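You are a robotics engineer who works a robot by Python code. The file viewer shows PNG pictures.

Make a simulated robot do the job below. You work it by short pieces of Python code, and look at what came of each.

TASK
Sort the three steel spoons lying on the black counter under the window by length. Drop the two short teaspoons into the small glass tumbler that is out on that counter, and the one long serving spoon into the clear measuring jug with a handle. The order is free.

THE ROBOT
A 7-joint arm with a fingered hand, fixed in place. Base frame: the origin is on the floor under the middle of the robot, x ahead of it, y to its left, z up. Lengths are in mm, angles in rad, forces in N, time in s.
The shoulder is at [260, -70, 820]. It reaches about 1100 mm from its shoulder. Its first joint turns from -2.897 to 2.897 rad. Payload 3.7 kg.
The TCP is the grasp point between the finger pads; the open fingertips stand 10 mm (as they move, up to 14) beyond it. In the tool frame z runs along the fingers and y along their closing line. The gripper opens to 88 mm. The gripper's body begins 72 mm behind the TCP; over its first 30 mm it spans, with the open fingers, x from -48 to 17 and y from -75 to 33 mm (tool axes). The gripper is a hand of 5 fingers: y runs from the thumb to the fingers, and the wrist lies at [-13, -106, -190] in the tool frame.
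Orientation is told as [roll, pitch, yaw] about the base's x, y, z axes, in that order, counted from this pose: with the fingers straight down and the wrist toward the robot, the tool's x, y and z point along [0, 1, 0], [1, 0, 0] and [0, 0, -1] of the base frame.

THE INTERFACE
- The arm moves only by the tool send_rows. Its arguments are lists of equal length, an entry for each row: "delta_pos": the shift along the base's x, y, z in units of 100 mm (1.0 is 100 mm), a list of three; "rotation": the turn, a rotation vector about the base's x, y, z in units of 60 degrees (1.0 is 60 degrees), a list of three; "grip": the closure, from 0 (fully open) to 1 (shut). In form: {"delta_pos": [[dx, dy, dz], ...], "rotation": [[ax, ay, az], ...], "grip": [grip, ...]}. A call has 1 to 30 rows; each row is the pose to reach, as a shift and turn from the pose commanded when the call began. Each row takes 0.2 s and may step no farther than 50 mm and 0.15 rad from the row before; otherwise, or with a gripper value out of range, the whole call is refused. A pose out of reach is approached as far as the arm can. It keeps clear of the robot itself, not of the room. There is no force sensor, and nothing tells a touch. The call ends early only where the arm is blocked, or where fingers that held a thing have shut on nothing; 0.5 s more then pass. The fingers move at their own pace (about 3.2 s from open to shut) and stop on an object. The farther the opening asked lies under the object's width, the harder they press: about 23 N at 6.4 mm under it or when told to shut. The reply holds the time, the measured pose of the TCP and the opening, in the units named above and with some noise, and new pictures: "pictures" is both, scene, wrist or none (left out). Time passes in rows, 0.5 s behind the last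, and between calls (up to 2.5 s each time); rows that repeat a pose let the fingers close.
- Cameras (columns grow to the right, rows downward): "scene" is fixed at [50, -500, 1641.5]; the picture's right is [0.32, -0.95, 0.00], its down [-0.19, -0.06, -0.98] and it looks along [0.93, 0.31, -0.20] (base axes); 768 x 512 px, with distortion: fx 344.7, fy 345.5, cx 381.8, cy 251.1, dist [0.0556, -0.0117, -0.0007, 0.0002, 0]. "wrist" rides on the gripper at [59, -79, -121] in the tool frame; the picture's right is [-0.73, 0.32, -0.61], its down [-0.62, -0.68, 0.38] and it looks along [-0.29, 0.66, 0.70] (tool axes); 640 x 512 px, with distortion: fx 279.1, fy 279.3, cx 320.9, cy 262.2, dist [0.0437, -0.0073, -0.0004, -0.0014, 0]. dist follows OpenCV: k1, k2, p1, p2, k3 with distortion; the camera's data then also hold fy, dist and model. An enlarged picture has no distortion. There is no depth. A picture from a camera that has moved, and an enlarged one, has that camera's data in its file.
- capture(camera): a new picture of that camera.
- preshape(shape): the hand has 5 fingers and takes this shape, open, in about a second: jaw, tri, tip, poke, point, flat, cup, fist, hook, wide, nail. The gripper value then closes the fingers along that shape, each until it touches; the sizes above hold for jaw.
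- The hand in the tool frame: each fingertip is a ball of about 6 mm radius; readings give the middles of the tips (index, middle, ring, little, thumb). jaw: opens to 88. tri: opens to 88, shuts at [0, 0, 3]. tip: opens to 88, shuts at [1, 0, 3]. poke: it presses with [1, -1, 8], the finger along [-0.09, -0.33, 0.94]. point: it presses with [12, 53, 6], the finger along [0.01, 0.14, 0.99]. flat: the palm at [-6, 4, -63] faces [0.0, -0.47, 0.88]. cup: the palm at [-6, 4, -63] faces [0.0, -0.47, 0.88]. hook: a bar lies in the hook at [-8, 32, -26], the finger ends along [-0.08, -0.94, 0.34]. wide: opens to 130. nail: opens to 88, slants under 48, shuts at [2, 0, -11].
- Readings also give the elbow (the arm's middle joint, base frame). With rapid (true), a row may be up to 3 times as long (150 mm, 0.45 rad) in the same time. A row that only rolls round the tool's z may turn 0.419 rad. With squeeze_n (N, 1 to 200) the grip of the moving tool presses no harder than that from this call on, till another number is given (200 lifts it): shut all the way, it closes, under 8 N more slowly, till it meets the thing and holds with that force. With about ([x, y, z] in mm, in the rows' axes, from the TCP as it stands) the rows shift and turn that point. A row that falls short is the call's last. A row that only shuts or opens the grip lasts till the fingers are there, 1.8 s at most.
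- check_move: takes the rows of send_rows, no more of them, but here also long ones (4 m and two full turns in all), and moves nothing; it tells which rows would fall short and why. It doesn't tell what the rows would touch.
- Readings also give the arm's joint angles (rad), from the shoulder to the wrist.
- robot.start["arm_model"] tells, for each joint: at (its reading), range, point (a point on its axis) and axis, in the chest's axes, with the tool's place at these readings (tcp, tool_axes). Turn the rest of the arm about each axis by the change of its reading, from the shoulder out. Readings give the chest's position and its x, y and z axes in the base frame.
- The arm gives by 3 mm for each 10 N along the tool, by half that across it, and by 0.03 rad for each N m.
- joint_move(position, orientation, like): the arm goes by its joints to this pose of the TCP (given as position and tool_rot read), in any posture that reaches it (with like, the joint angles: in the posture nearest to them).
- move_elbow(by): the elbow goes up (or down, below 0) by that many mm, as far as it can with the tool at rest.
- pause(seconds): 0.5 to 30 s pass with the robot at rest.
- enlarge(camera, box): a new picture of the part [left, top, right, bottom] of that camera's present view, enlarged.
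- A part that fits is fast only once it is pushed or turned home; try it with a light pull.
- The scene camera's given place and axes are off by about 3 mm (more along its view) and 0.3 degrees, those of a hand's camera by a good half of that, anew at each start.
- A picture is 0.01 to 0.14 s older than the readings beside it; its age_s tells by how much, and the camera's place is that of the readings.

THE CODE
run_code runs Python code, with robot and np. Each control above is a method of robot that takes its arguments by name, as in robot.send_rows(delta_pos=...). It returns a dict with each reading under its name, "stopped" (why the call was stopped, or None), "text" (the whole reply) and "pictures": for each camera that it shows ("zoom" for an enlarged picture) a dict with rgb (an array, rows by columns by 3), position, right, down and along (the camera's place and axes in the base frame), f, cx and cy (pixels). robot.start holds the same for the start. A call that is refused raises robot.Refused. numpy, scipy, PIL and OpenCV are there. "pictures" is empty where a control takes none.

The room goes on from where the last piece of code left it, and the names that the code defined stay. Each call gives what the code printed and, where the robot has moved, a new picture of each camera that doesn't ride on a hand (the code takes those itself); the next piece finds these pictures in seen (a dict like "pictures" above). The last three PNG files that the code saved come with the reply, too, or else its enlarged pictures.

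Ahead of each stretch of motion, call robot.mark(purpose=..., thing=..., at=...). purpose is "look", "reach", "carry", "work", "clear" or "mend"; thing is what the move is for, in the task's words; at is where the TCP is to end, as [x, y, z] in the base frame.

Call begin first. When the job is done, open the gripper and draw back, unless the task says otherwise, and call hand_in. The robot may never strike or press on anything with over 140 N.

Request:
begin()

```text
The code runs in /workdir/runs/start0.
t: 0.0
position: [560.4, 230.5, 1288.3]
tool_rot: [0.0, -0.001, -0.001]
finger_gap: 87.9
shape: jaw
fingertips: [[5.3, 48.4, 1.9], [-8.7, 50.5, 3.1], [-23.0, 49.1, -0.3], [-35.5, 47.6, -15.8], [0.6, -50.4, 1.2]]
joint angles: [-0.63, -0.143, 0.278, 1.33, -0.457, 1.527, 0.833]
elbow: [234.0, -75.9, 1290.8]
chest position: [260.2, 0.3, 820.5]
chest axes: [[1.0, -0.0002, -0.0008], [0.0002, 1.0, 0.0], [0.0008, 0.0, 1.0]]
at 0 s; pictures: scene
```

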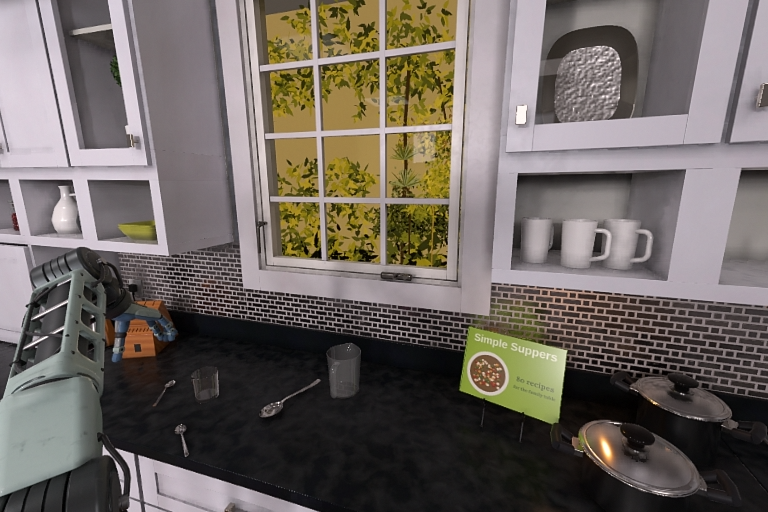

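```python
import json
from PIL import Image
s=robot.start
print({k:v for k,v in s.items() if k not in('pictures','text')})
def save(p,n): Image.fromarray(np.asarray(p['rgb']).astype(np.uint8)).save(n)
z1=robot.enlarge(camera='scene',box=[130,345,280,470]); print(z1['text']); save(z1['pictures']['zoom'],'z1.png')
z2=robot.enlarge(camera='scene',box=[245,330,380,430]); save(z2['pictures']['zoom'],'z2.png')
w0=robot.capture(camera='wrist'); print(w0['text']); save(w0['pictures']['wrist'],'w0.png')
for p in (z1['pictures']['zoom'],w0['pictures']['wrist'],s['pictures']['scene']):
    print({k:(v if k!='rgb' else v.shape) for k,v in p.items()})
```

```text
{'stopped': None, 't': 0.0, 'position': [560.4, 230.5, 1288.3], 'tool_rot': [0.0, -0.001, -0.001], 'finger_gap': 87.9, 'shape': 'jaw', 'fingertips': [[5.3, 48.4, 1.9], [-8.7, 50.5, 3.1], [-23.0, 49.1, -0.3], [-35.5, 47.6, -15.8], [0.6, -50.4, 1.2]], 'joint angles': [-0.63, -0.143, 0.278, 1.33, -0.457, 1.527, 0.833], 'elbow': [234.0, -75.9, 1290.8], 'chest position': [260.2, 0.3, 820.5], 'chest axes': [[1.0, -0.0002, -0.0008], [0.0002, 1.0, 0.0], [0.0008, 0.0, 1.0]], 'arm_model': {'at': [-0.62971, -0.14312, 0.27733, 1.33012, -0.4578, 1.52681, 0.83322], 'range': [[-2.86234, 2.86234], [-1.46608, 2.05949], [-2.56563, 2.56563], [0.03491, 2.56563], [-2.86234, 2.86234], [-2.00713, 2.00713], [-3.00197, 3.00197]], 'point': [[-0.5, -70.0, -159.5], [-0.6, -70.0, 0.5], [-16.9, -81.7, 139.0], [-29.3, -76.4, 467.9], [34.4, 10.2, 555.7], [192.7, 218.1, 659.6], [234.8, 218.1, 603.8]], 'axis': [[0.0008, 0.0, -1.0], [-0.5889, 0.8082, -0.0005], [-0.116, -0.084, 0.9897], [-0.7854, 0.6177, -0.0397], [0.5628, 0.7394, 0.3697], [-0.5907, 0.6725, -0.4459], [0.6024, -0.0001, -0.7982]], 'slides': [False, False, False, False, False, False, False], 'tcp':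 [298.7, 230.7, 469.9], 'tool_axes': [[0.0001, 1.0, 0.0], [1.0, -0.0001, 0.0007], [0.0007, 0.0, -1.0]]}}
4.18 times; it has an f, cx and cy of its own
taken
{'position': array([  50. , -500. , 1641.5]), 'right': array([ 0.3177, -0.9482,  0.    ]), 'down': array([-0.1851, -0.062 , -0.9808]), 'along': array([ 0.9299,  0.3116, -0.1952]), 'f': 1442.3, 'cx': 1105.1, 'cy': -382.3, 'age_s': 0.073, 'rgb': (512, 768, 3)}
{'position': array([ 481.7,  288.4, 1409.2]), 'right': array([ 0.3235, -0.7265,  0.6063]), 'down': array([-0.6817, -0.6233, -0.3832]), 'along': array([ 0.6562, -0.2892, -0.6969]), 'f': 279.1, 'cx': 320.9, 'cy': 262.2, 'fy': 279.3, 'dist': array([ 0.0437, -0.0073, -0.0004, -0.0014,  0.    ]), 'model': 'radial', 'age_s': 0.023, 'rgb': (512, 640, 3)}
{'position': array([  50. , -500. , 1641.5]), 'right': array([ 0.3177, -0.9482,  0.    ]), 'down': array([-0.1851, -0.062 , -0.9808]), 'along': array([ 0.9299,  0.3116, -0.1952]), 'f': 344.7, 'cx': 381.8, 'cy': 251.1, 'fy': 345.5, 'dist': array([ 0.0556, -0.0117, -0.0007,  0.0002,  0.    ]), 'model': 'radial', 'age_s': 0.073, 'rgb': (512, 768, 3)}
at 0 s; pictures: z1.png, z2.png, w0.png
```

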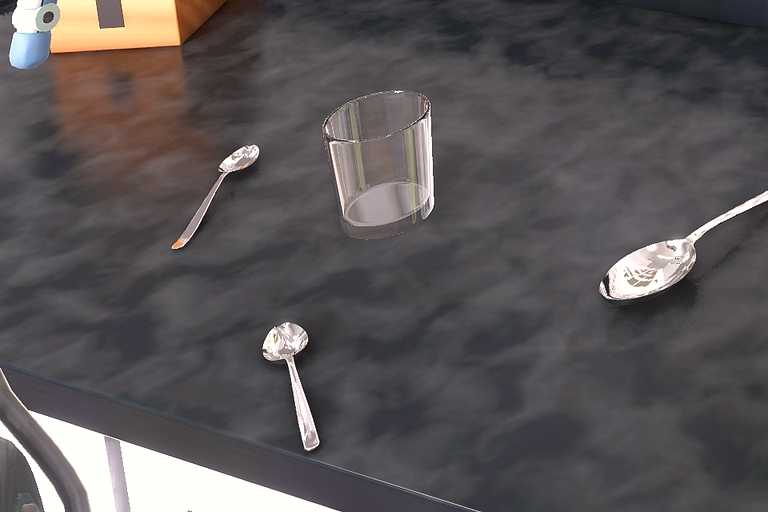

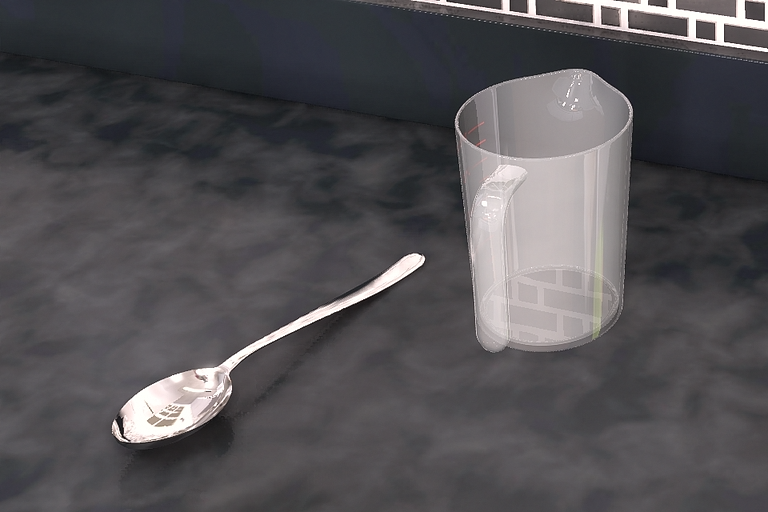

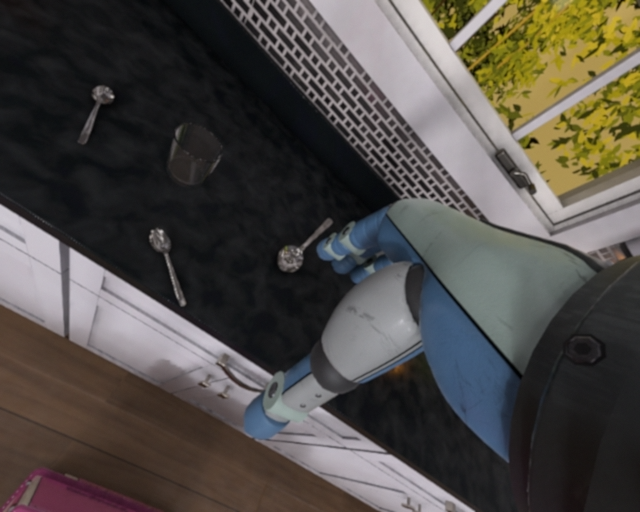

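```python
Z={}
def zoom(name,cam,box):
    r=robot.enlarge(camera=cam,box=box); p=r['pictures']['zoom']; Z[name]=p; save(p,name+'.png'); return p
Z['z1']=z1['pictures']['zoom'];Z['z2']=z2['pictures']['zoom'];Z['w0']=w0['pictures']['wrist']
zoom('wa','wrist',[50,70,150,150]);zoom('wb','wrist',[115,220,225,308]);zoom('wc','wrist',[255,200,355,280])
```

```text
at 0 s; pictures: wa.png, wb.png, wc.png
```

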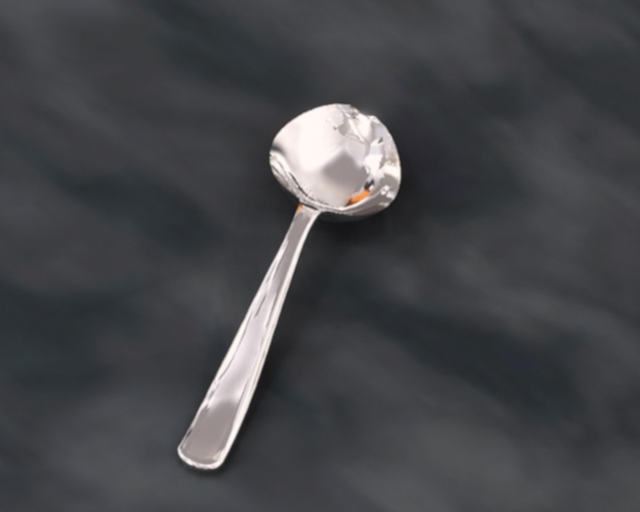

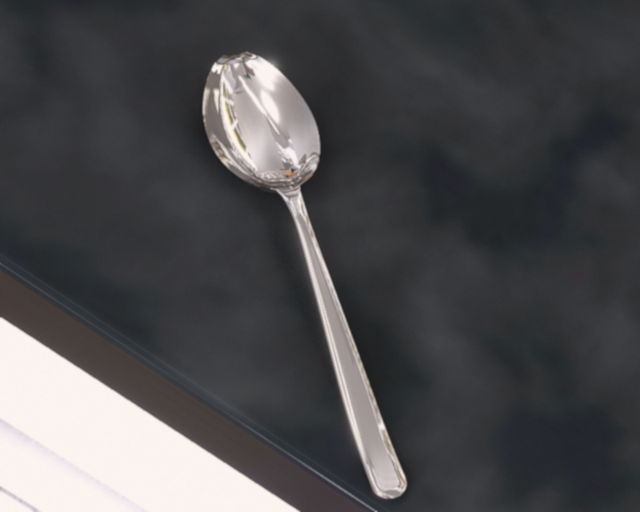

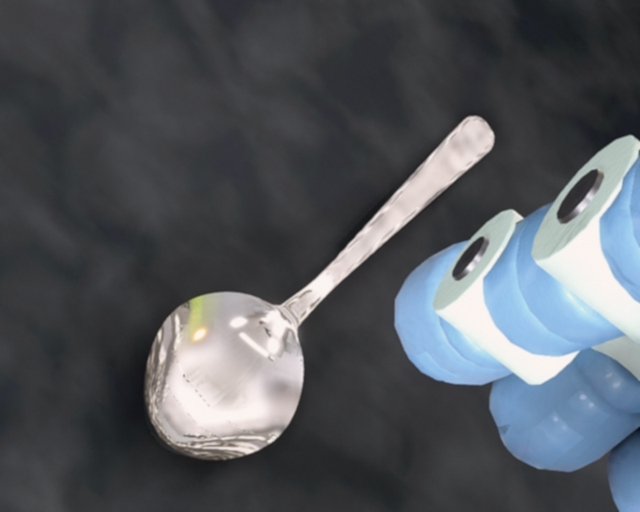

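```python
zoom('sa','scene',[125,365,215,425]);zoom('sb','scene',[140,410,230,470]);zoom('wt','wrist',[145,112,245,192]);
print(Z['sa']['rgb'].shape,Z['wt']['rgb'].shape)
```

```text
(512, 768, 3) (512, 640, 3)
at 0 s; pictures: sa.png, sb.png, wt.png
```

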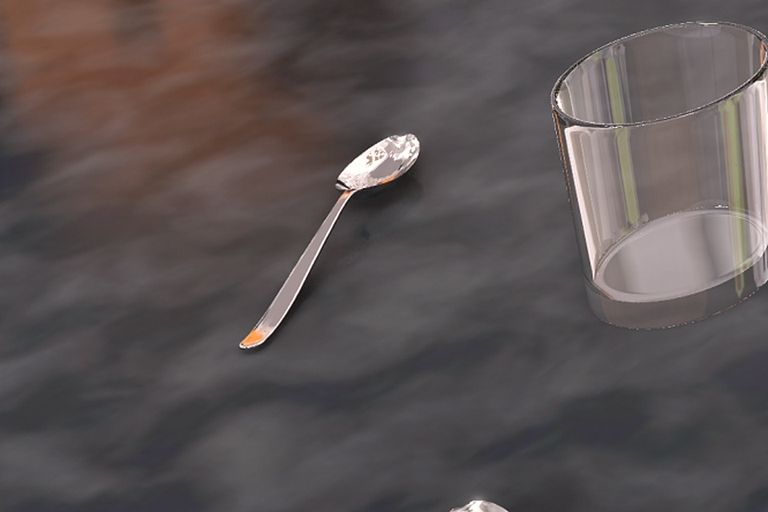

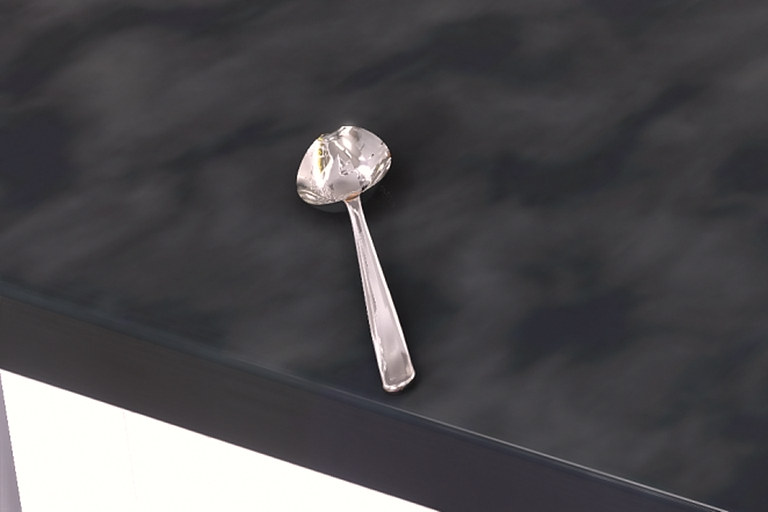

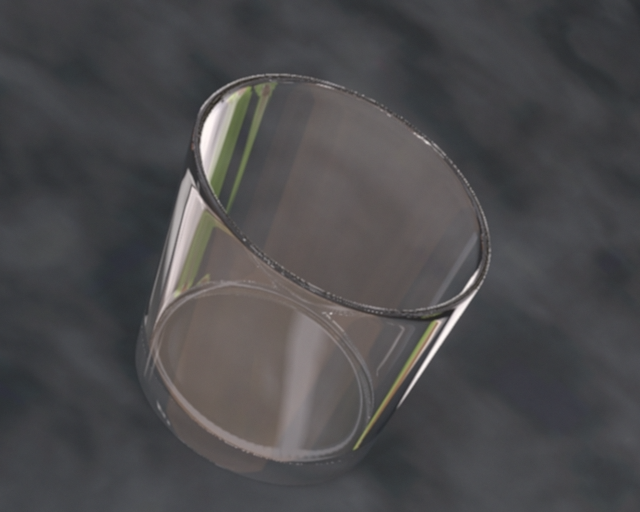

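```python
import cv2
from scipy.optimize import least_squares
from scipy.spatial.transform import Rotation as Rot, Slerp
np.set_printoptions(precision=3,suppress=True)
def ray(p,uv):
    if isinstance(p,str): p=Z[p]
    if p.get('dist') is not None:
        K=np.array([[p['f'],0,p['cx']],[0,p.get('fy',p['f']),p['cy']],[0,0,1]])
        x,y=cv2.undistortPoints(np.array([[uv]],float),K,np.array(p['dist'],float))[0,0]
    else: x,y=(uv[0]-p['cx'])/p['f'],(uv[1]-p['cy'])/p['f']
    d=np.array(p['along'])+x*np.array(p['right'])+y*np.array(p['down'])
    return np.array(p['position'],float),d/np.linalg.norm(d)
def proj(p,X):
    if isinstance(p,str): p=Z[p]
    X=np.atleast_2d(X)-p['position']; c=X@np.array([p['right'],p['down'],p['along']]).T
    K=np.array([[p['f'],0,p['cx']],[0,p.get('fy',p['f']),p['cy']],[0,0,1]])
    return cv2.projectPoints(c.astype(float),np.zeros(3),np.zeros(3),K,np.array(p.get('dist',np.zeros(5)),float))[0][:,0]
def tri(*obs):
    A=np.zeros((3,3));b=np.zeros(3);rs=[ray(*o) for o in obs]
    for o,d in rs:
        M=np.eye(3)-np.outer(d,d);A+=M;b+=M@o
    X=np.linalg.solve(A,b)
    return X,np.array([np.linalg.norm(np.cross(X-o,d)) for o,d in rs])
def onz(p,uv,z):
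    o,d=ray(p,uv);return o+d*(z-o[2])/d[2]
pts={'A_end':(('wa',(198,467)),('sa',(248,347))),'A_neck':(('wa',(309,208)),('sa',(349,191))),'A_tip':(('wa',(360,109)),('sa',(410,135))),
'B_end':(('wb',(391,497)),('sb',(399,389))),'B_neck':(('wb',(289,190)),('sb',(351,199))),'B_tip':(('wb',(232,54)),('sb',(337,128))),
'C_end':(('wc',(485,120)),('z2',(423,256))),'C_neck':(('wc',(289,316)),('z2',(223,369))),'C_tip':(('wc',(166,444)),('z2',(115,437)))}
P={}
for k,v in pts.items():
    P[k],e=tri(*v);print(k,P[k],e)
for k in 'ABC':print(k,np.linalg.norm(P[k+'_end']-P[k+'_tip']))
rim={'wt':[(192,150),(205,105),(240,79),(280,74),(340,88),(400,117),(450,160),(484,215),(491,255),(475,294),(440,316),(400,317),(340,302),(280,272),(230,229),(202,187)],
'z1':[(322,128),(335,109),(360,96),(395,90),(420,93),(431,104),(424,118),(400,133),(370,140),(340,141)]}
def fitc(rim,x0):
    def f(x):
        return [np.linalg.norm(onz(k,uv,x[2])[:2]-x[:2])-x[3] for k,l in rim.items() for uv in l]
    r=least_squares(f,x0);return r.x,np.std(r.fun)
print(fitc(rim,[800,450,1000,40]))
```

```text
A_end [813.592 566.974 897.625] [3.67 3.67]
A_neck [901.21  613.535 904.864] [2.921 2.921]
A_tip [954.73  642.077 894.12 ] [3.705 3.705]
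B_end [673.999 272.192 904.803] [3.482 3.482]
B_neck [729.642 351.475 912.856] [3.166 3.166]
B_tip [757.633 390.568 909.89 ] [4.41 4.41]
C_end [1121.373  107.778  900.206] [0.26 0.26]
C_neck [929.437 148.655 922.286] [1.29 1.29]
C_tip [842.626 165.512 928.981] [1.908 1.908]
A 159.91474940827837
B 145.0290817255588
C 286.1134764139222
(array([906.161, 436.427, 992.441,  41.603]), np.float64(1.6609535056987177))
at 0 s; pictures: none, as the robot has not moved
```

```python
am=s['arm_model'];CH=np.array([260.,0,820.])
R0=np.array([[0,1,0],[1,0,0],[0,0,-1.]]).T
def Rof(rpy): return Rot.from_euler('xyz',rpy).as_matrix()@R0
def rpyof(R): return Rot.from_matrix(R@R0.T).as_euler('xyz')
def fk(q,full=False):
    R=np.eye(3);t=np.zeros(3);ps=[]
    for i in range(7):
        a=np.array(am['axis'][i]);a/=np.linalg.norm(a);p=np.array(am['point'][i])
        ps.append(R@p+t+CH)
        Ri=Rot.from_rotvec(a*(q[i]-am['at'][i])).as_matrix()
        t=t+R@(p-Ri@p);R=R@Ri
    o=(R@np.array(am['tcp'])+t+CH,R@np.array(am['tool_axes']).T)
    return o+(np.array(ps),) if full else o
rg=np.array(am['range'])
def ik(p,R,q0):
    def f(q):
        pp,RR=fk(q);return np.r_[pp-p,300*Rot.from_matrix(RR@R.T).as_rotvec(),1.0*(q-q0)]
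    r=least_squares(f,np.clip(q0,rg[:,0]+1e-3,rg[:,1]-1e-3),bounds=(rg[:,0],rg[:,1]));return r.x,np.linalg.norm(r.fun[:6])
def Rs(head,tilt=0):
    # tool x heads along 'head' (deg) and dips by 'tilt' (deg)
    h=np.array([np.cos(np.radians(head)),np.sin(np.radians(head)),0]);d=np.array([0,0,-1.]);t=np.radians(tilt)
    x=h*np.cos(t)+d*np.sin(t);z=d*np.cos(t)-h*np.sin(t);return np.array([x,np.cross(z,x),z]).T
q0=np.array(s['joint angles'])
jr={'z2':[(456,121),(468,98),(500,82),(540,75),(610,86),(628,101),(633,117),(622,136),(590,151),(545,159),(500,156),(468,142)]}
for z in (1030,1045,1060,1075):
    X=np.array([onz('z2',uv,z) for uv in jr['z2']]);r=least_squares(lambda x:np.linalg.norm(X[:,:2]-x[:2],axis=1)-x[2],[1100,0,50]);print(z,r.x)
X=np.array([onz('z2',uv,903) for uv in [(512,348),(545,352),(580,346),(610,329),(623,305)]]);r=least_squares(lambda x:np.linalg.norm(X[:,:2]-x[:2],axis=1)-x[2],[1150,0,50]);print('base',r.x)
for n,p,R in [('B',[700,310,910],Rs(55)),('A',[860,590,910],Rs(28)),('C',[1010,130,915],Rs(168))]+[('T%d'%h,[900,430,1015],Rs(h,65)) for h in (30,60,90,120,150,180)]+[('J%d'%h,[1110,0,1085],Rs(h,70)) for h in (90,120,150,168,200)]:
    q,e=ik(np.array(p),R,q0);ps=fk(q,True)[2];print(n,q,round(e,2),'elbow',ps[3].round(),'wrist',ps[5].round())
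Z['s0']=s['pictures']['scene']
for n,uv in dict(knife1=(122,360),knife2=(155,357),back=(400,372),book1=(482,428),book2=(520,443)).items():print(n,onz('s0',uv,903))
```

```text
1030 [1122.053    6.359   62.767]
1045 [1095.756   -6.062   61.227]
1060 [1069.459  -18.483   59.687]
1075 [1043.162  -30.904   58.148]
base [1088.201   -9.961   51.493]
B [-0.767  0.281  0.152  1.784 -0.758  1.172  1.864] 0.01 elbow [ 376.   52. 1257.] wrist [ 606.  360. 1100.]
A [-0.945  1.179  0.06   0.191 -0.693  1.887  1.844] 65.77 elbow [519. 294. 960.] wrist [ 750.  617. 1084.]
C [ 0.31   0.867  0.959  1.076 -0.137  1.103 -1.016] 0.01 elbow [ 623. -151. 1104.] wrist [1000.   24. 1105.]
T30 [-1.091  1.212 -1.411  0.617 -0.     2.007  0.401] 178.51 elbow [499. 300. 978.] wrist [ 840.  517. 1075.]
T60 [-0.983  1.245 -1.393  0.261 -0.006  2.007  0.193] 89.3 elbow [540. 277. 963.] wrist [ 812.  567. 1083.]
T90 [-0.911  1.158 -0.144  0.191 -1.133  1.794  0.123] 14.38 elbow [536. 277. 970.] wrist [ 782.  585. 1102.]
T120 [-0.889  0.72   0.029  1.043 -1.29   1.224  0.358] 0.01 elbow [ 472.  194. 1144.] wrist [ 725.  521. 1107.]
T150 [-0.716  0.504  0.18   1.426 -1.54   0.69   0.412] 0.01 elbow [ 451.  107. 1209.] wrist [ 703.  422. 1107.]
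T180 [-0.24   0.465  0.634  1.581 -1.973  0.225  0.471] 0.03 elbow [ 486.   11. 1222.] wrist [ 733.  324. 1107.]
J90 [-0.367  0.831 -0.143  0.707 -1.152  1.197  0.061] 0.01 elbow [ 609.   58. 1104.] wrist [1004.  174. 1162.]
J120 [-0.263  0.548 -0.031  1.21  -1.335  0.595  0.139] 0.01 elbow [ 529.    1. 1197.] wrist [ 931.   98. 1162.]
J150 [ 0.14   0.467  0.36   1.374 -1.235  0.079 -0.266] 0.02 elbow [ 504.  -89. 1220.] wrist [ 906.   -5. 1162.]
J168 [-0.011  0.466 -0.011  1.344 -1.709 -0.452  0.238] 0.01 elbow [ 506.  -68. 1219.] wrist [ 918.  -67. 1162.]
J200 [ 0.128  0.644  0.011  1.046 -1.828 -1.129  0.215] 0.02 elbow [ 570. -110. 1169.] wrist [ 983. -159. 1162.]
knife1 [1004.02   969.649  903.   ]
knife2 [1062.305  862.434  903.   ]
back [1264.63  -169.138  903.   ]
book1 [1043.601 -489.998  903.   ]
book2 [1016.911 -595.285  903.   ]
at 0 s; pictures: none, as the robot has not moved
```

```python
robot.mark(purpose='reach',thing='near teaspoon',at=[698,307,910])
r=robot.preshape(shape='nail');print(r['text'])
w=robot.capture(camera='wrist');Z['w1']=w['pictures']['wrist'];save(Z['w1'],'w1.png')
zoom('sh','scene',[70,270,220,370]);
```

```text
t: 0.9
position: [560.4, 230.3, 1288.5]
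tool_rot: [0.0, 0.001, -0.001]
finger_gap: 87.9
shape: nail
fingertips: [[-0.1, 49.3, 1.7], [-8.4, -2.8, -34.8], [-21.1, -7.6, -41.7], [-31.2, -7.1, -47.9], [0.6, -50.4, 1.2]]
joint angles: [-0.63, -0.143, 0.278, 1.33, -0.457, 1.527, 0.833]
elbow: [234.0, -75.9, 1290.8]
chest position: [260.1, 0.4, 820.5]
chest axes: [[1.0, 0.0, -0.0008], [0.0, 1.0, 0.0], [0.0008, 0.0, 1.0]]
at 1 s; pictures: scene, w1.png, sh.png
```

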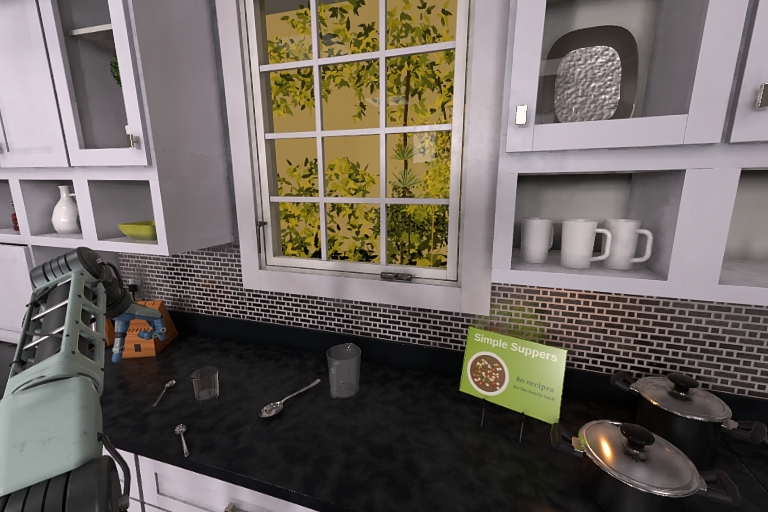

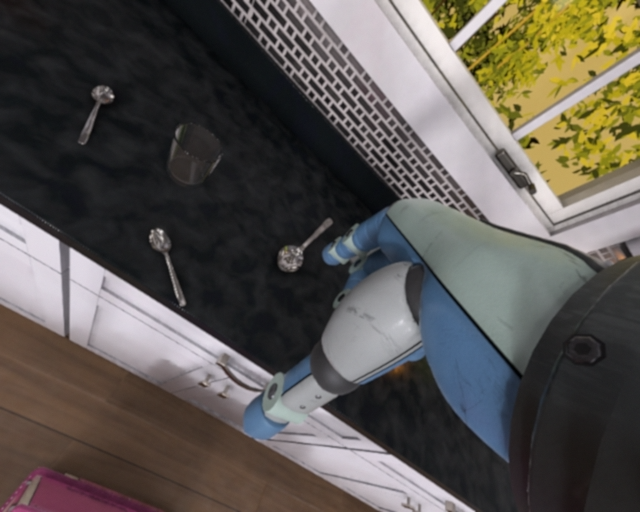

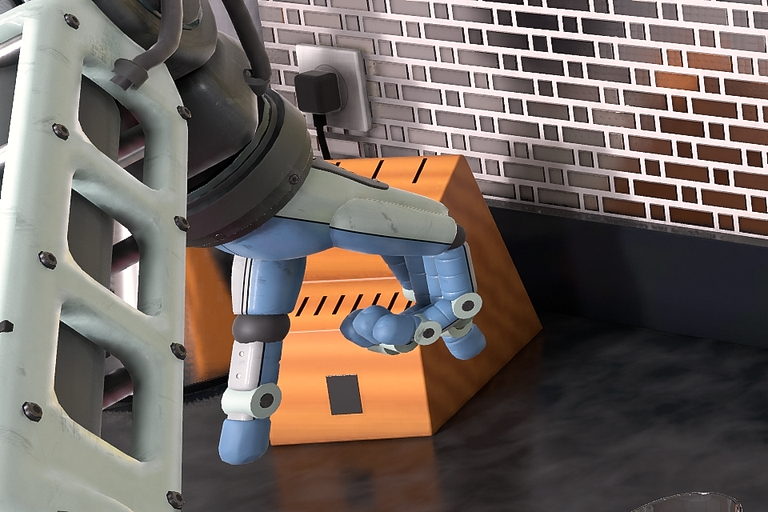

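```python
cmd={'p':np.array([560.4,230.4,1288.4]),'R':R0.copy(),'g':0.0}
def rows_of(poses,grips):
    return dict(delta_pos=[((p-cmd['p'])/100).tolist() for p,R in poses],
      rotation=[(Rot.from_matrix(R@cmd['R'].T).as_rotvec()/(np.pi/3)).tolist() for p,R in poses],grip=[float(g) for g in grips])
def plan(wps,g=None,step=40,ang=0.12,blend=0.12):
    # smooth path through waypoints [(p,R),...], eased at both ends
    ps=[cmd['p']]+[np.array(w[0],float) for w in wps];Rr=[cmd['R']]+[w[1] for w in wps]
    L=[max(np.linalg.norm(ps[i+1]-ps[i])/step,Rot.from_matrix(Rr[i+1]@Rr[i].T).magnitude()/ang,1e-3) for i in range(len(wps))]
    T=np.r_[0,np.cumsum(L)];n=int(np.ceil(T[-1]))+(2 if T[-1]>3 else 0)
    v=np.ones(n)
    if T[-1]>3: v[[0,-1]]=0.33;v[[1,-2]]=0.7
    u=np.cumsum(v)/v.sum()*T[-1];sl=Slerp(T,Rot.from_matrix(Rr));ps=np.array(ps);out=[]
    for x in u:
        x=min(x,T[-1]);b=min(blend*T[-1],1.0,x,T[-1]-x);xs=np.clip(x+np.linspace(-b,b,9),0,T[-1])
        out.append((np.array([np.interp(xs,T,ps[:,k]).mean() for k in range(3)]),sl(xs).mean().as_matrix()))
    g=cmd['g'] if g is None else g
    return out,list(cmd['g']+(g-cmd['g'])*np.minimum(1,np.arange(1,n+1)/max(1,n-1)))
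def send(poses,grips,**kw):
    global last
    last=robot.send_rows(**rows_of(poses,grips),**kw)
    cmd['p'],cmd['R'],cmd['g']=poses[-1][0].copy(),poses[-1][1].copy(),grips[-1]
    print(last['text'],'\nstopped',last['stopped'],'cmd',cmd['p'],rpyof(cmd['R']));return last
def wz(name,X,half=55,cam='wrist'):
    c=robot.capture(camera=cam)['pictures'][cam];u,v=proj(c,np.array(X,float))[0];H,W=c['rgb'].shape[:2];hv=half*H/W
    u=np.clip(u,half,W-half);v=np.clip(v,hv,H-hv)
    return zoom(name,cam,[int(u-half),int(v-hv),int(u+half),int(v+hv)])
po,gr=plan([([699,308,975],Rs(55))],g=0.73,step=35)
print(len(po),robot.check_move(**rows_of(po,gr))['text'])
send(po,gr,pictures='wrist');Z['w2']=last['pictures']['wrist'];save(Z['w2'],'w2.png')
wz('w2b',(P['B_end']+P['B_tip'])/2,150);wz('s2b',[699,308,945],50,'scene');
```

```text
13 every row is in reach
fingertips at the last pose, as now bent (base frame): [[738.0, 280.0, 974.0], [691.0, 303.0, 1011.0], [681.0, 295.0, 1018.0], [675.0, 287.0, 1023.0], [657.0, 337.0, 975.0]]
t: 4.6
position: [697.6, 308.2, 975.5]
tool_rot: [-0.004, 0.004, -0.609]
finger_gap: 23.8
shape: nail
fingertips: [[1.3, 17.5, -10.5], [-7.4, -3.2, -40.1], [-21.0, -6.2, -47.0], [-30.7, -7.7, -51.8], [0.7, -19.7, -11.8]]
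joint angles: [-0.63, 0.237, 0.319, 1.684, -0.749, 1.309, 1.782]
elbow: [368.5, 29.8, 1261.8]
joints allow a turn about the tool's z of: [1.571, -4.189]
chest position: [260.3, 0.7, 820.4]
chest axes: [[1.0, 0.0, -0.001], [0.0, 1.0, -0.0003], [0.001, 0.0003, 1.0]] 
stopped None cmd [699. 308. 975.] [ 0.     0.    -0.611]
at 5 s; pictures: scene, w2.png, w2b.png, s2b.png
```

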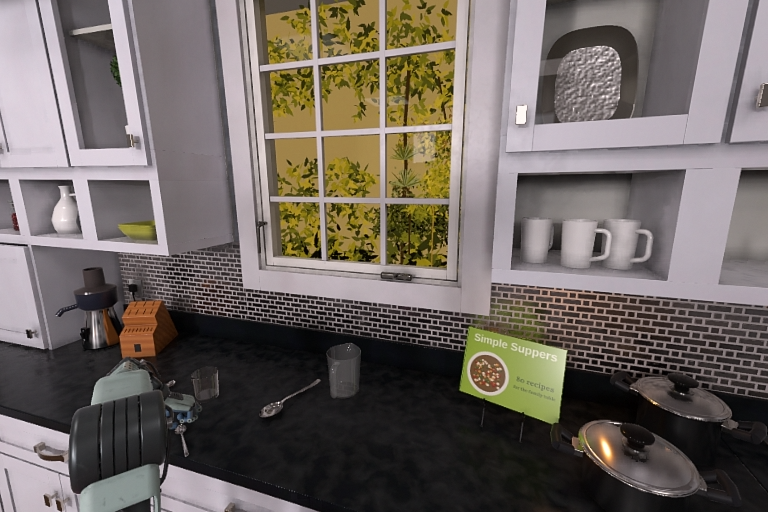

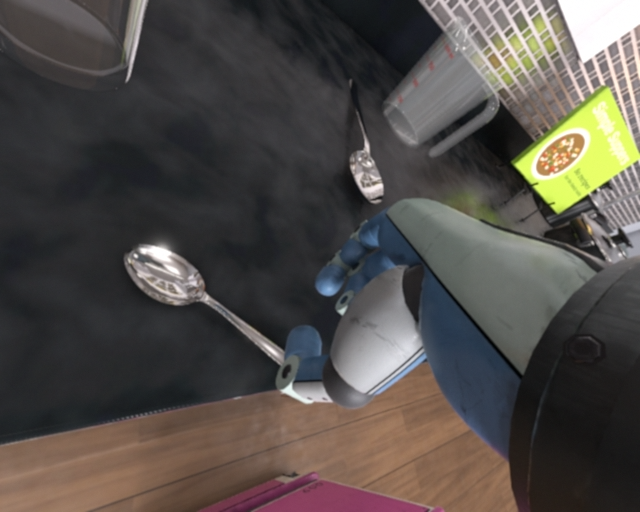

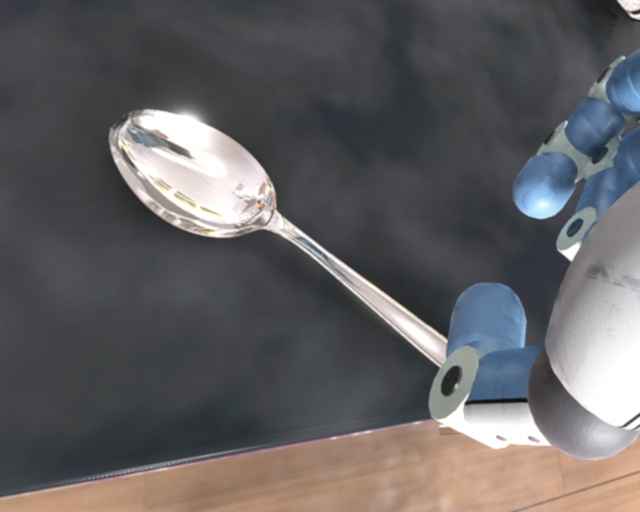

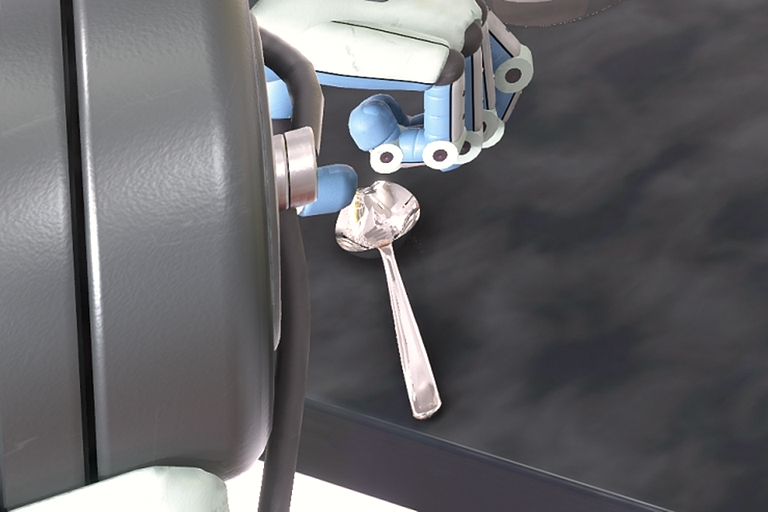

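```python
zoom('w2j','wrist',[350,10,540,162]);zoom('w2c','wrist',[280,68,460,212]);zoom('w2t','wrist',[0,0,160,128]);
```

```text
at 5 s; pictures: w2j.png, w2c.png, w2t.png
```

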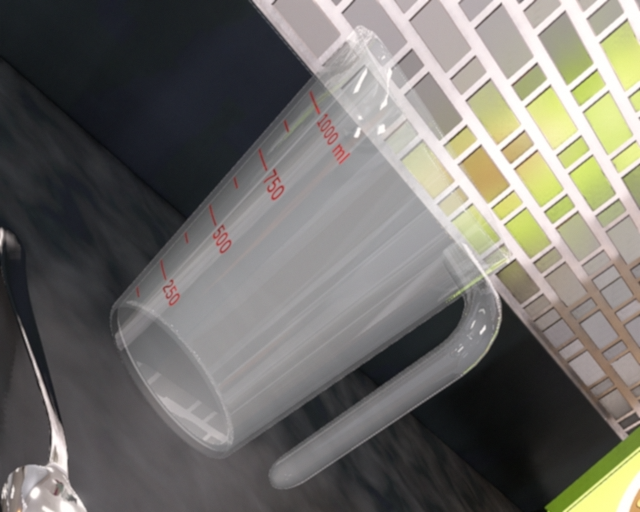

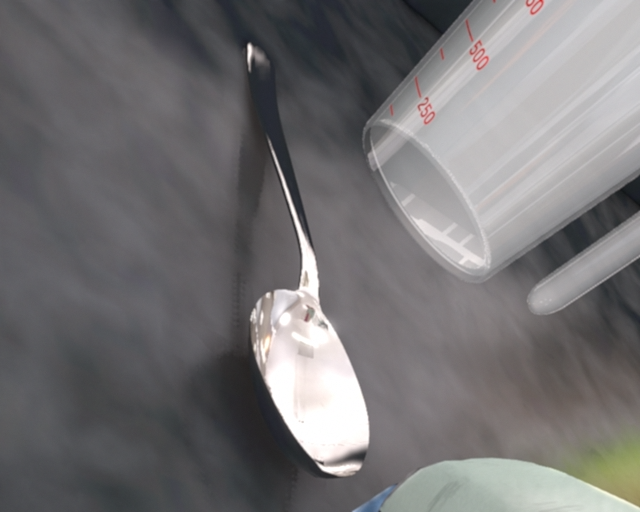

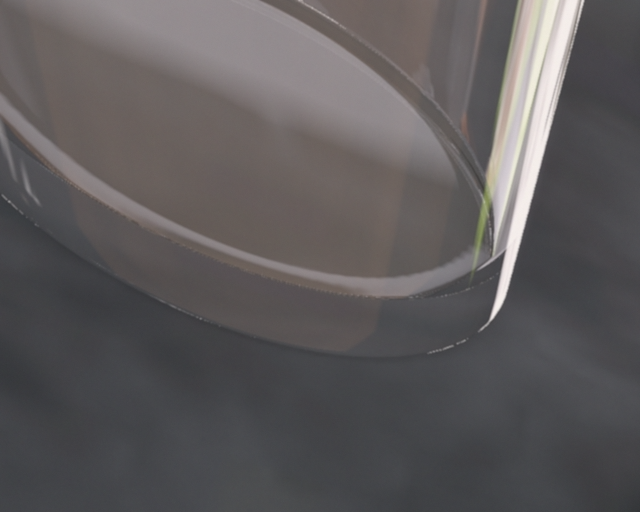

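```python
zoom('w2f','wrist',[220,250,420,410]);zoom('w2n','wrist',[115,230,235,326]);
print(tri(('w2b',(275,222)),('wb',(289,190))),tri(('w2b',(275,222)),('sb',(351,199))))
print(tri(('w2b',(116,125)),('wb',(232,54))))
for k in ('w2','w2b','w2j','w2c','w2t','w2f','w2n'):print(k,Z[k]['position'],Z[k]['along'])
```

```text
(array([720.256, 350.31 , 927.364]), array([1.003, 1.003])) (array([726.364, 345.863, 917.693]), array([2.108, 2.108]))
(array([746.51 , 388.995, 922.992]), array([0.602, 0.602]))
w2 [ 667.7  401.8 1095.9] [ 0.369 -0.615 -0.697]
w2b [ 667.7  401.8 1095.9] [ 0.369 -0.615 -0.697]
w2j [ 667.7  401.8 1095.9] [ 0.369 -0.615 -0.697]
w2c [ 667.7  401.8 1095.9] [ 0.369 -0.615 -0.697]
w2t [ 667.7  401.8 1095.9] [ 0.369 -0.615 -0.697]
w2f [ 667.7  401.8 1095.9] [ 0.369 -0.615 -0.697]
w2n [ 667.7  401.8 1095.9] [ 0.369 -0.615 -0.697]
at 5 s; pictures: w2f.png, w2n.png
```

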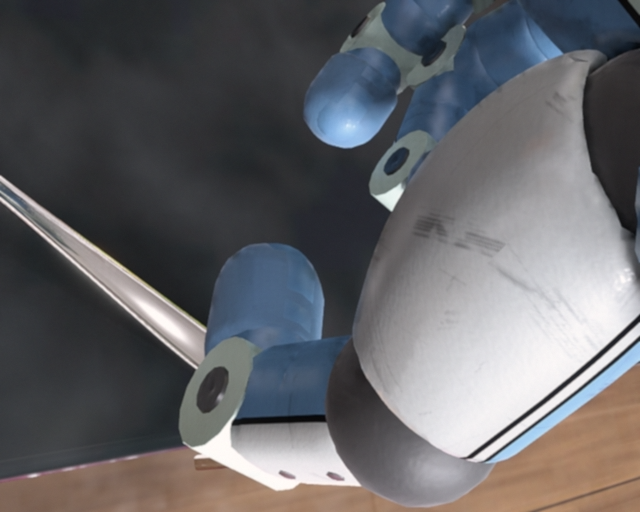

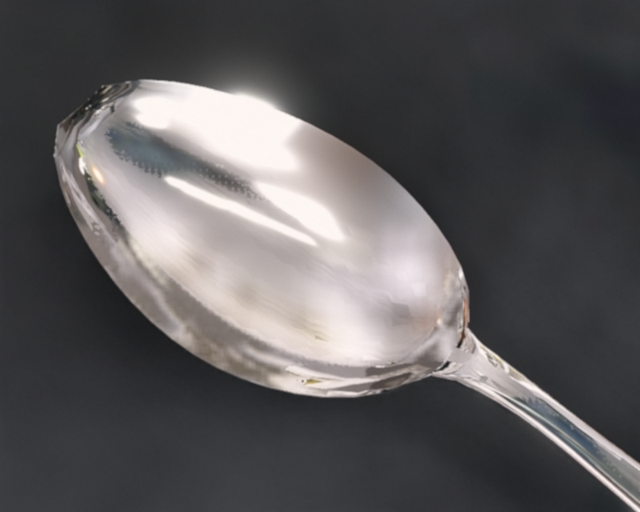

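```python
def rect(k,h,x0,x1,y0,y1,res=1.0):
    xs,ys=np.meshgrid(np.arange(x0,x1,res),np.arange(y0,y1,res));X=np.c_[xs.ravel(),ys.ravel(),np.full(xs.size,h)]
    p=Z[k] if isinstance(k,str) else k
    uv=proj(p,X).astype(np.float32).reshape(*xs.shape,2)
    return cv2.remap(np.asarray(p['rgb']).astype(np.uint8),uv[...,0],uv[...,1],cv2.INTER_LINEAR)
zoom('w2all','wrist',[0,0,560,448])
ims=[rect(k,915,640,960,220,520) for k in ('wb','wt','w2all','z1')]
ims=[np.clip(i.astype(float)*2.2,0,255).astype(np.uint8) for i in ims]
Image.fromarray(np.vstack([np.hstack(ims[:2]),np.hstack(ims[2:])])).resize((1280,1200)).save('rect.png')
Rm=Rof(last['tool_rot']);pm=np.array(last['position']);tips=pm+np.array(last['fingertips'])@Rm.T
print(proj('w2f',tips),proj('s2b',tips))
tips1=np.array(r['position'])+np.array(r['fingertips'])@Rof(r['tool_rot']).T
print(proj('sh',tips1),proj('w1',tips1))
```

```text
[[357.868 114.176]
 [494.151 191.429]
 [594.802 252.772]
 [669.005 294.3  ]
 [291.427 301.139]] [[424.417 141.252]
 [355.297 103.165]
 [348.981 108.722]
 [346.475 112.396]
 [308.624 178.988]]
[[452.539 340.88 ]
 [345.468 313.612]
 [354.502 306.758]
 [371.51  295.519]
 [228.012 440.79 ]] [[334.715 256.127]
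 [365.293 311.24 ]
 [393.564 332.298]
 [419.966 341.256]
 [265.974 410.938]]
at 5 s; pictures: w2all.png, rect.png
```

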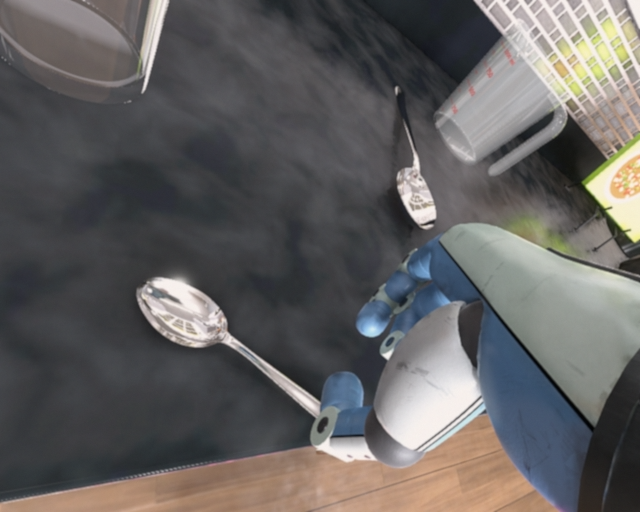

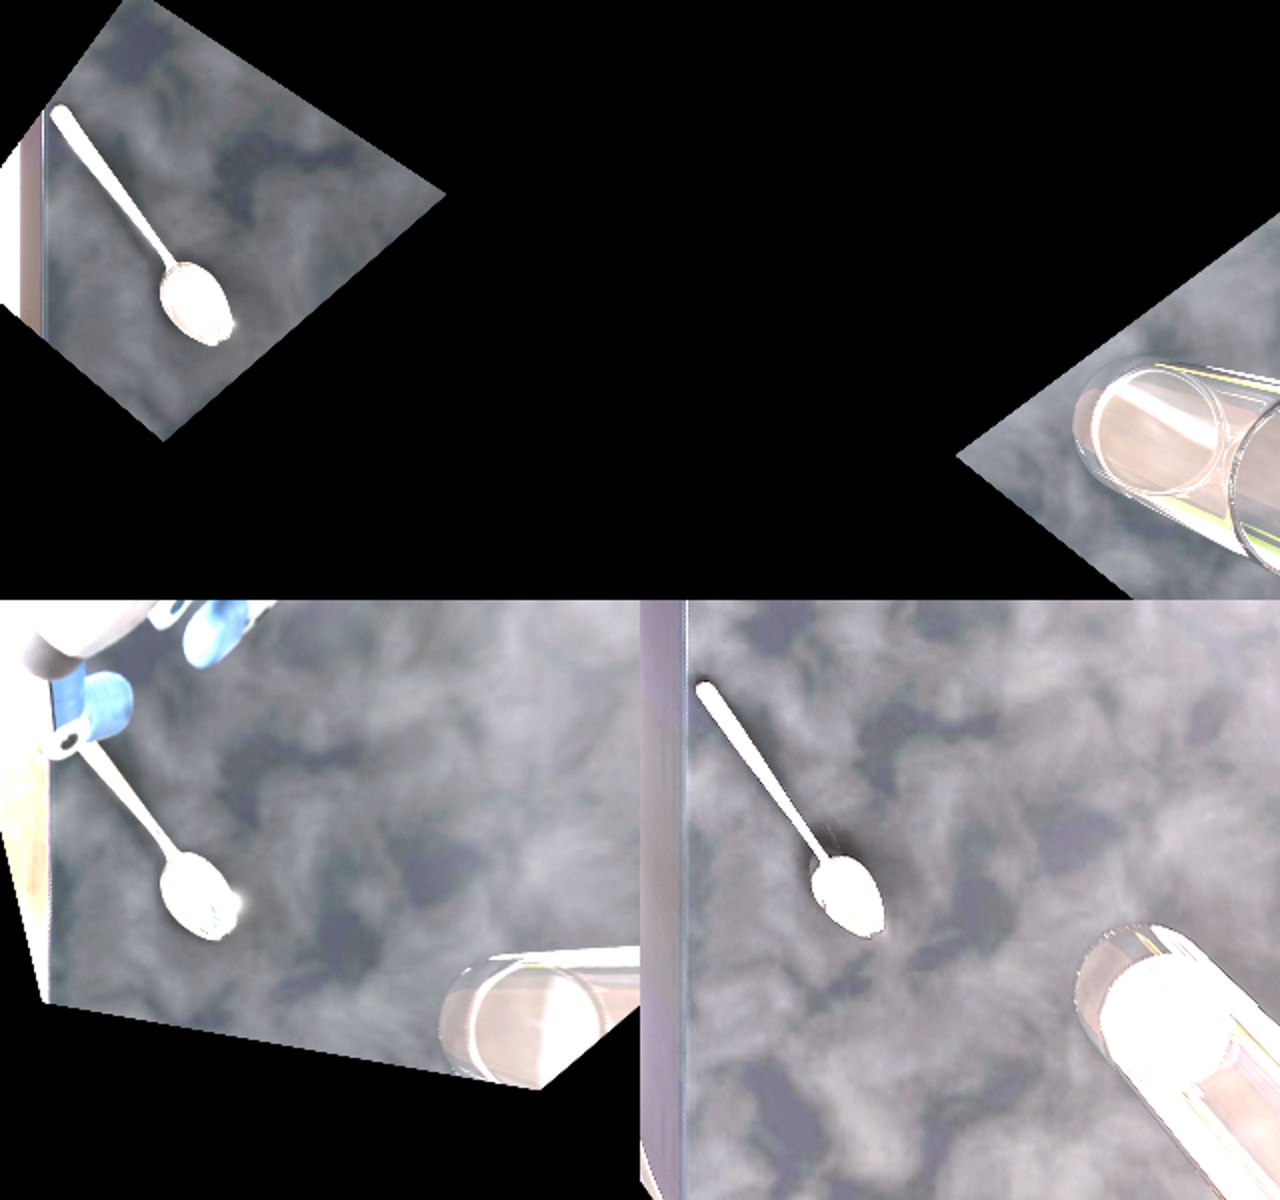

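```python
from scipy import ndimage as ndi
view={}
for k in ('z1','z2','sa','sb','sh','s2b','s0'):view[k]='S'
for k in ('wa','wb','wc','wt','w0','w1'):view[k]='W0'
for k in ('w2','w2b','w2j','w2c','w2t','w2f','w2n','w2all'):view[k]='W2'
BX=(660,1200,-60,720);H0=912
_prep={}
def prep(k):
    if k in _prep:return _prep[k]
    im=rect(k,H0,*BX).astype(np.float32);g=im.mean(2)
    xs,ys=np.meshgrid(np.arange(BX[0],BX[1]),np.arange(BX[2],BX[3]));X=np.dstack([xs,ys,np.full(xs.shape,H0)])-Z[k]['position']
    bad=(g<8)|(g>135)|((im.max(2)-im.min(2))>22)|(X@Z[k]['along']<20)
    bad=ndi.binary_dilation(bad,iterations=7);w=(~bad).astype(np.float32);lg=np.log(g+1)
    G=lambda s:ndi.gaussian_filter(lg*w,s)/(ndi.gaussian_filter(w,s)+1e-6)
    _prep[k]=(((G(1.2)-G(7))*w).astype(np.float32),bad);return _prep[k]
def match(a,b,hw=16,sr=16,st=16,th=0.8):
    A,ba=prep(a);B,bb=prep(b);out=[]
    for y in range(hw+sr,A.shape[0]-hw-sr,st):
        for x in range(hw+sr,A.shape[1]-hw-sr,st):
            if ba[y-hw:y+hw+1,x-hw:x+hw+1].any():continue
            c=cv2.matchTemplate(B[y-hw-sr:y+hw+sr+1,x-hw-sr:x+hw+sr+1],A[y-hw:y+hw+1,x-hw:x+hw+1],cv2.TM_CCOEFF_NORMED)
            j,i=np.unravel_index(c.argmax(),c.shape)
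            if c[j,i]<th or min(i,j)<1 or max(i,j)>=2*sr:continue
            xx,yy=x+i-sr,y+j-sr
            if bb[yy-hw:yy+hw+1,xx-hw:xx+hw+1].any():continue
            dx=.5*(c[j,i-1]-c[j,i+1])/(c[j,i-1]-2*c[j,i]+c[j,i+1]);dy=.5*(c[j-1,i]-c[j+1,i])/(c[j-1,i]-2*c[j,i]+c[j+1,i])
            out.append(((a,proj(a,np.array([BX[0]+x,BX[2]+y,H0]))[0]),(b,proj(b,np.array([BX[0]+xx+dx,BX[2]+yy+dy,H0]))[0])))
    return out
TM=[]
for a,b in [('wb','w2all'),('wb','w2b'),('wt','w2all'),('wc','w2all'),('z1','w2all'),('z1','w2b'),('z1','wb'),('z1','wa'),('z1','wt'),('z2','wc'),('z1','wc'),('w0','w2all'),('w0','z1')]:
    m=match(a,b);print(a,b,len(m),np.median([onz(*x[1],H0)-onz(*x[0],H0) for x in m],0) if m else '');TM+=m[::max(1,len(m)//25)]
pts['B_neck']+=(('w2n',(456,355)),);pts['B_tip']+=(('w2n',(76,108)),)
pts['C_end']+=(('w2c',(254,45)),);pts['C_neck']+=(('w2c',(310,296)),)
def BA():
    global cor,HC
    vs=sorted(set(view.values()));names=list(pts)
    def camray(k,uv):
        p=Z[k];o,d=ray(p,uv);C=np.array([p['right'],p['down'],p['along']]).T;return vs.index(view[k]),o,d,C
    def pack(l):
        a=[camray(*o) for o in l];return [np.array([x[i] for x in a]) for i in range(4)]
    Ta,Tb=pack([m[0] for m in TM]),pack([m[1] for m in TM]);PP=[pack(pts[n]) for n in names]
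    def errs(x): return np.array([x[7+6*i:13+6*i]+(0 if v=='S' else x[1:7]) for i,v in enumerate(vs)])
    def app(E,T):
        e=E[T[0]];return T[1]+np.einsum('nij,nj->ni',T[3],e[:,:3]),Rot.from_rotvec(np.einsum('nij,nj->ni',T[3],e[:,3:])/1000).apply(T[2])
    def f(x):
        E=errs(x);h=x[0];res=[]
        (oa,da),(ob,db)=app(E,Ta),app(E,Tb)
        d=((oa+da*((h-oa[:,2])/da[:,2])[:,None])-(ob+db*((h-ob[:,2])/db[:,2])[:,None]))[:,:2].ravel()/0.6
        res.append(np.sign(d)*np.sqrt(2*np.log1p(d*d/2)))
        for T in PP:
            o,dd=app(E,T);M=np.eye(3)-dd[:,:,None]*dd[:,None,:];X=np.linalg.solve(M.sum(0),np.einsum('nij,nj->i',M,o));res.append(np.einsum('nij,nj->ni',M,X-o).ravel()/0.8)
        res.append(x[1:7]/np.array([1.2,1.2,1.8,2,2,2]))
        for i,v in enumerate(vs):res.append(x[7+6*i:13+6*i]/(np.array([2.5,2.5,4,4,4,4]) if v=='S' else np.array([.4,.4,.4,1,1,1])))
        return np.concatenate(res)
    r=least_squares(f,np.r_[912,np.zeros(6+6*len(vs))]+1e-3,x_scale=1.0,diff_step=None);sd=np.sqrt(np.diag(np.linalg.inv(r.jac.T@r.jac)))
    HC=r.x[0];print('counter',HC,'+-',sd[0],'rms',np.sqrt(np.mean(r.fun**2)),'mount',r.x[1:7])
    for i,v in enumerate(vs):print(v,r.x[7+6*i:13+6*i])
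    cor=dict(zip(vs,errs(r.x)));cor['M']=r.x[1:7]
def C_(k):
    p=dict(Z[k]);e=cor.get(view.get(k),cor['S'] if p['position'][2]>1600 else cor['M']);C=np.array([p['right'],p['down'],p['along']]).T;Rr=Rot.from_rotvec(C@e[3:]/1000)
    p['position']=p['position']+C@e[:3]
    for a in('right','down','along'):p[a]=Rr.apply(p[a])
    return p
def tric(*obs):return tri(*[(C_(k),uv) for k,uv in obs])
BA()
for k,v in pts.items():
    P[k],e=tric(*v);print(k,P[k],e)
for k in 'ABC':print(k,np.linalg.norm(P[k+'_end']-P[k+'_tip']))
print(proj(C_('w2f'),tips)[[0,4]],proj(C_('s2b'),tips)[[0,4]],proj(C_('sh'),tips1)[[0,4]])
```

```text
wb w2all 16 [ 2.711 -1.121  0.   ]
wb w2b 13 [ 2.488 -1.237  0.   ]
wt w2all 0 
wc w2all 27 [ 6.015 -2.884  0.   ]
z1 w2all 165 [ 2.38  10.698  0.   ]
z1 w2b 20 [ 0.231 10.156  0.   ]
z1 wb 18 [-2.469 11.645  0.   ]
z1 wa 5 [-0.992 14.97   0.   ]
z1 wt 13 [ 0.108 14.511  0.   ]
z2 wc 27 [-0.958 11.531  0.   ]
z1 wc 21 [-0.96  11.425  0.   ]
w0 w2all 206 [ 4.557 -2.582  0.   ]
w0 z1 424 [  1.933 -13.072   0.   ]
counter 912.9405232435391 +- 1.4298681747854092 rms 0.6133823144104525 mount [ 1.225  0.272  3.019 -1.374  0.355 -0.938]
S [-1.713 -1.262 -0.184  0.431 -3.93   2.306]
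W0 [ 0.118 -0.276  0.041  0.415  0.924  0.191]
W2 [ 0.018  0.306  0.108 -0.758 -0.835 -0.426]
A_end [799.581 554.194 915.31 ] [0.085 0.085]
A_neck [881.328 596.031 925.72 ] [0.122 0.122]
A_tip [931.597 622.197 916.635] [0.978 0.978]
B_end [668.796 271.085 914.67 ] [0.04 0.04]
B_neck [721.983 347.955 924.771] [0.19  0.182 0.041]
B_tip [748.276 385.634 922.864] [0.772 1.382 0.64 ]
C_end [1106.977  108.751  911.692] [0.688 0.683 0.55 ]
C_neck [919.479 149.406 932.529] [0.149 0.212 0.146]
C_tip [834.545 166.178 938.69 ] [0.018 0.018]
A 148.50725401358915
B 139.66234933023787
C 279.723948668058
[[351.639 110.402]
 [282.053 301.308]] [[445.643 146.483]
 [330.555 184.264]] [[467.245 345.872]
 [244.668 446.125]]
at 5 s; pictures: none, as the robot has not moved
```

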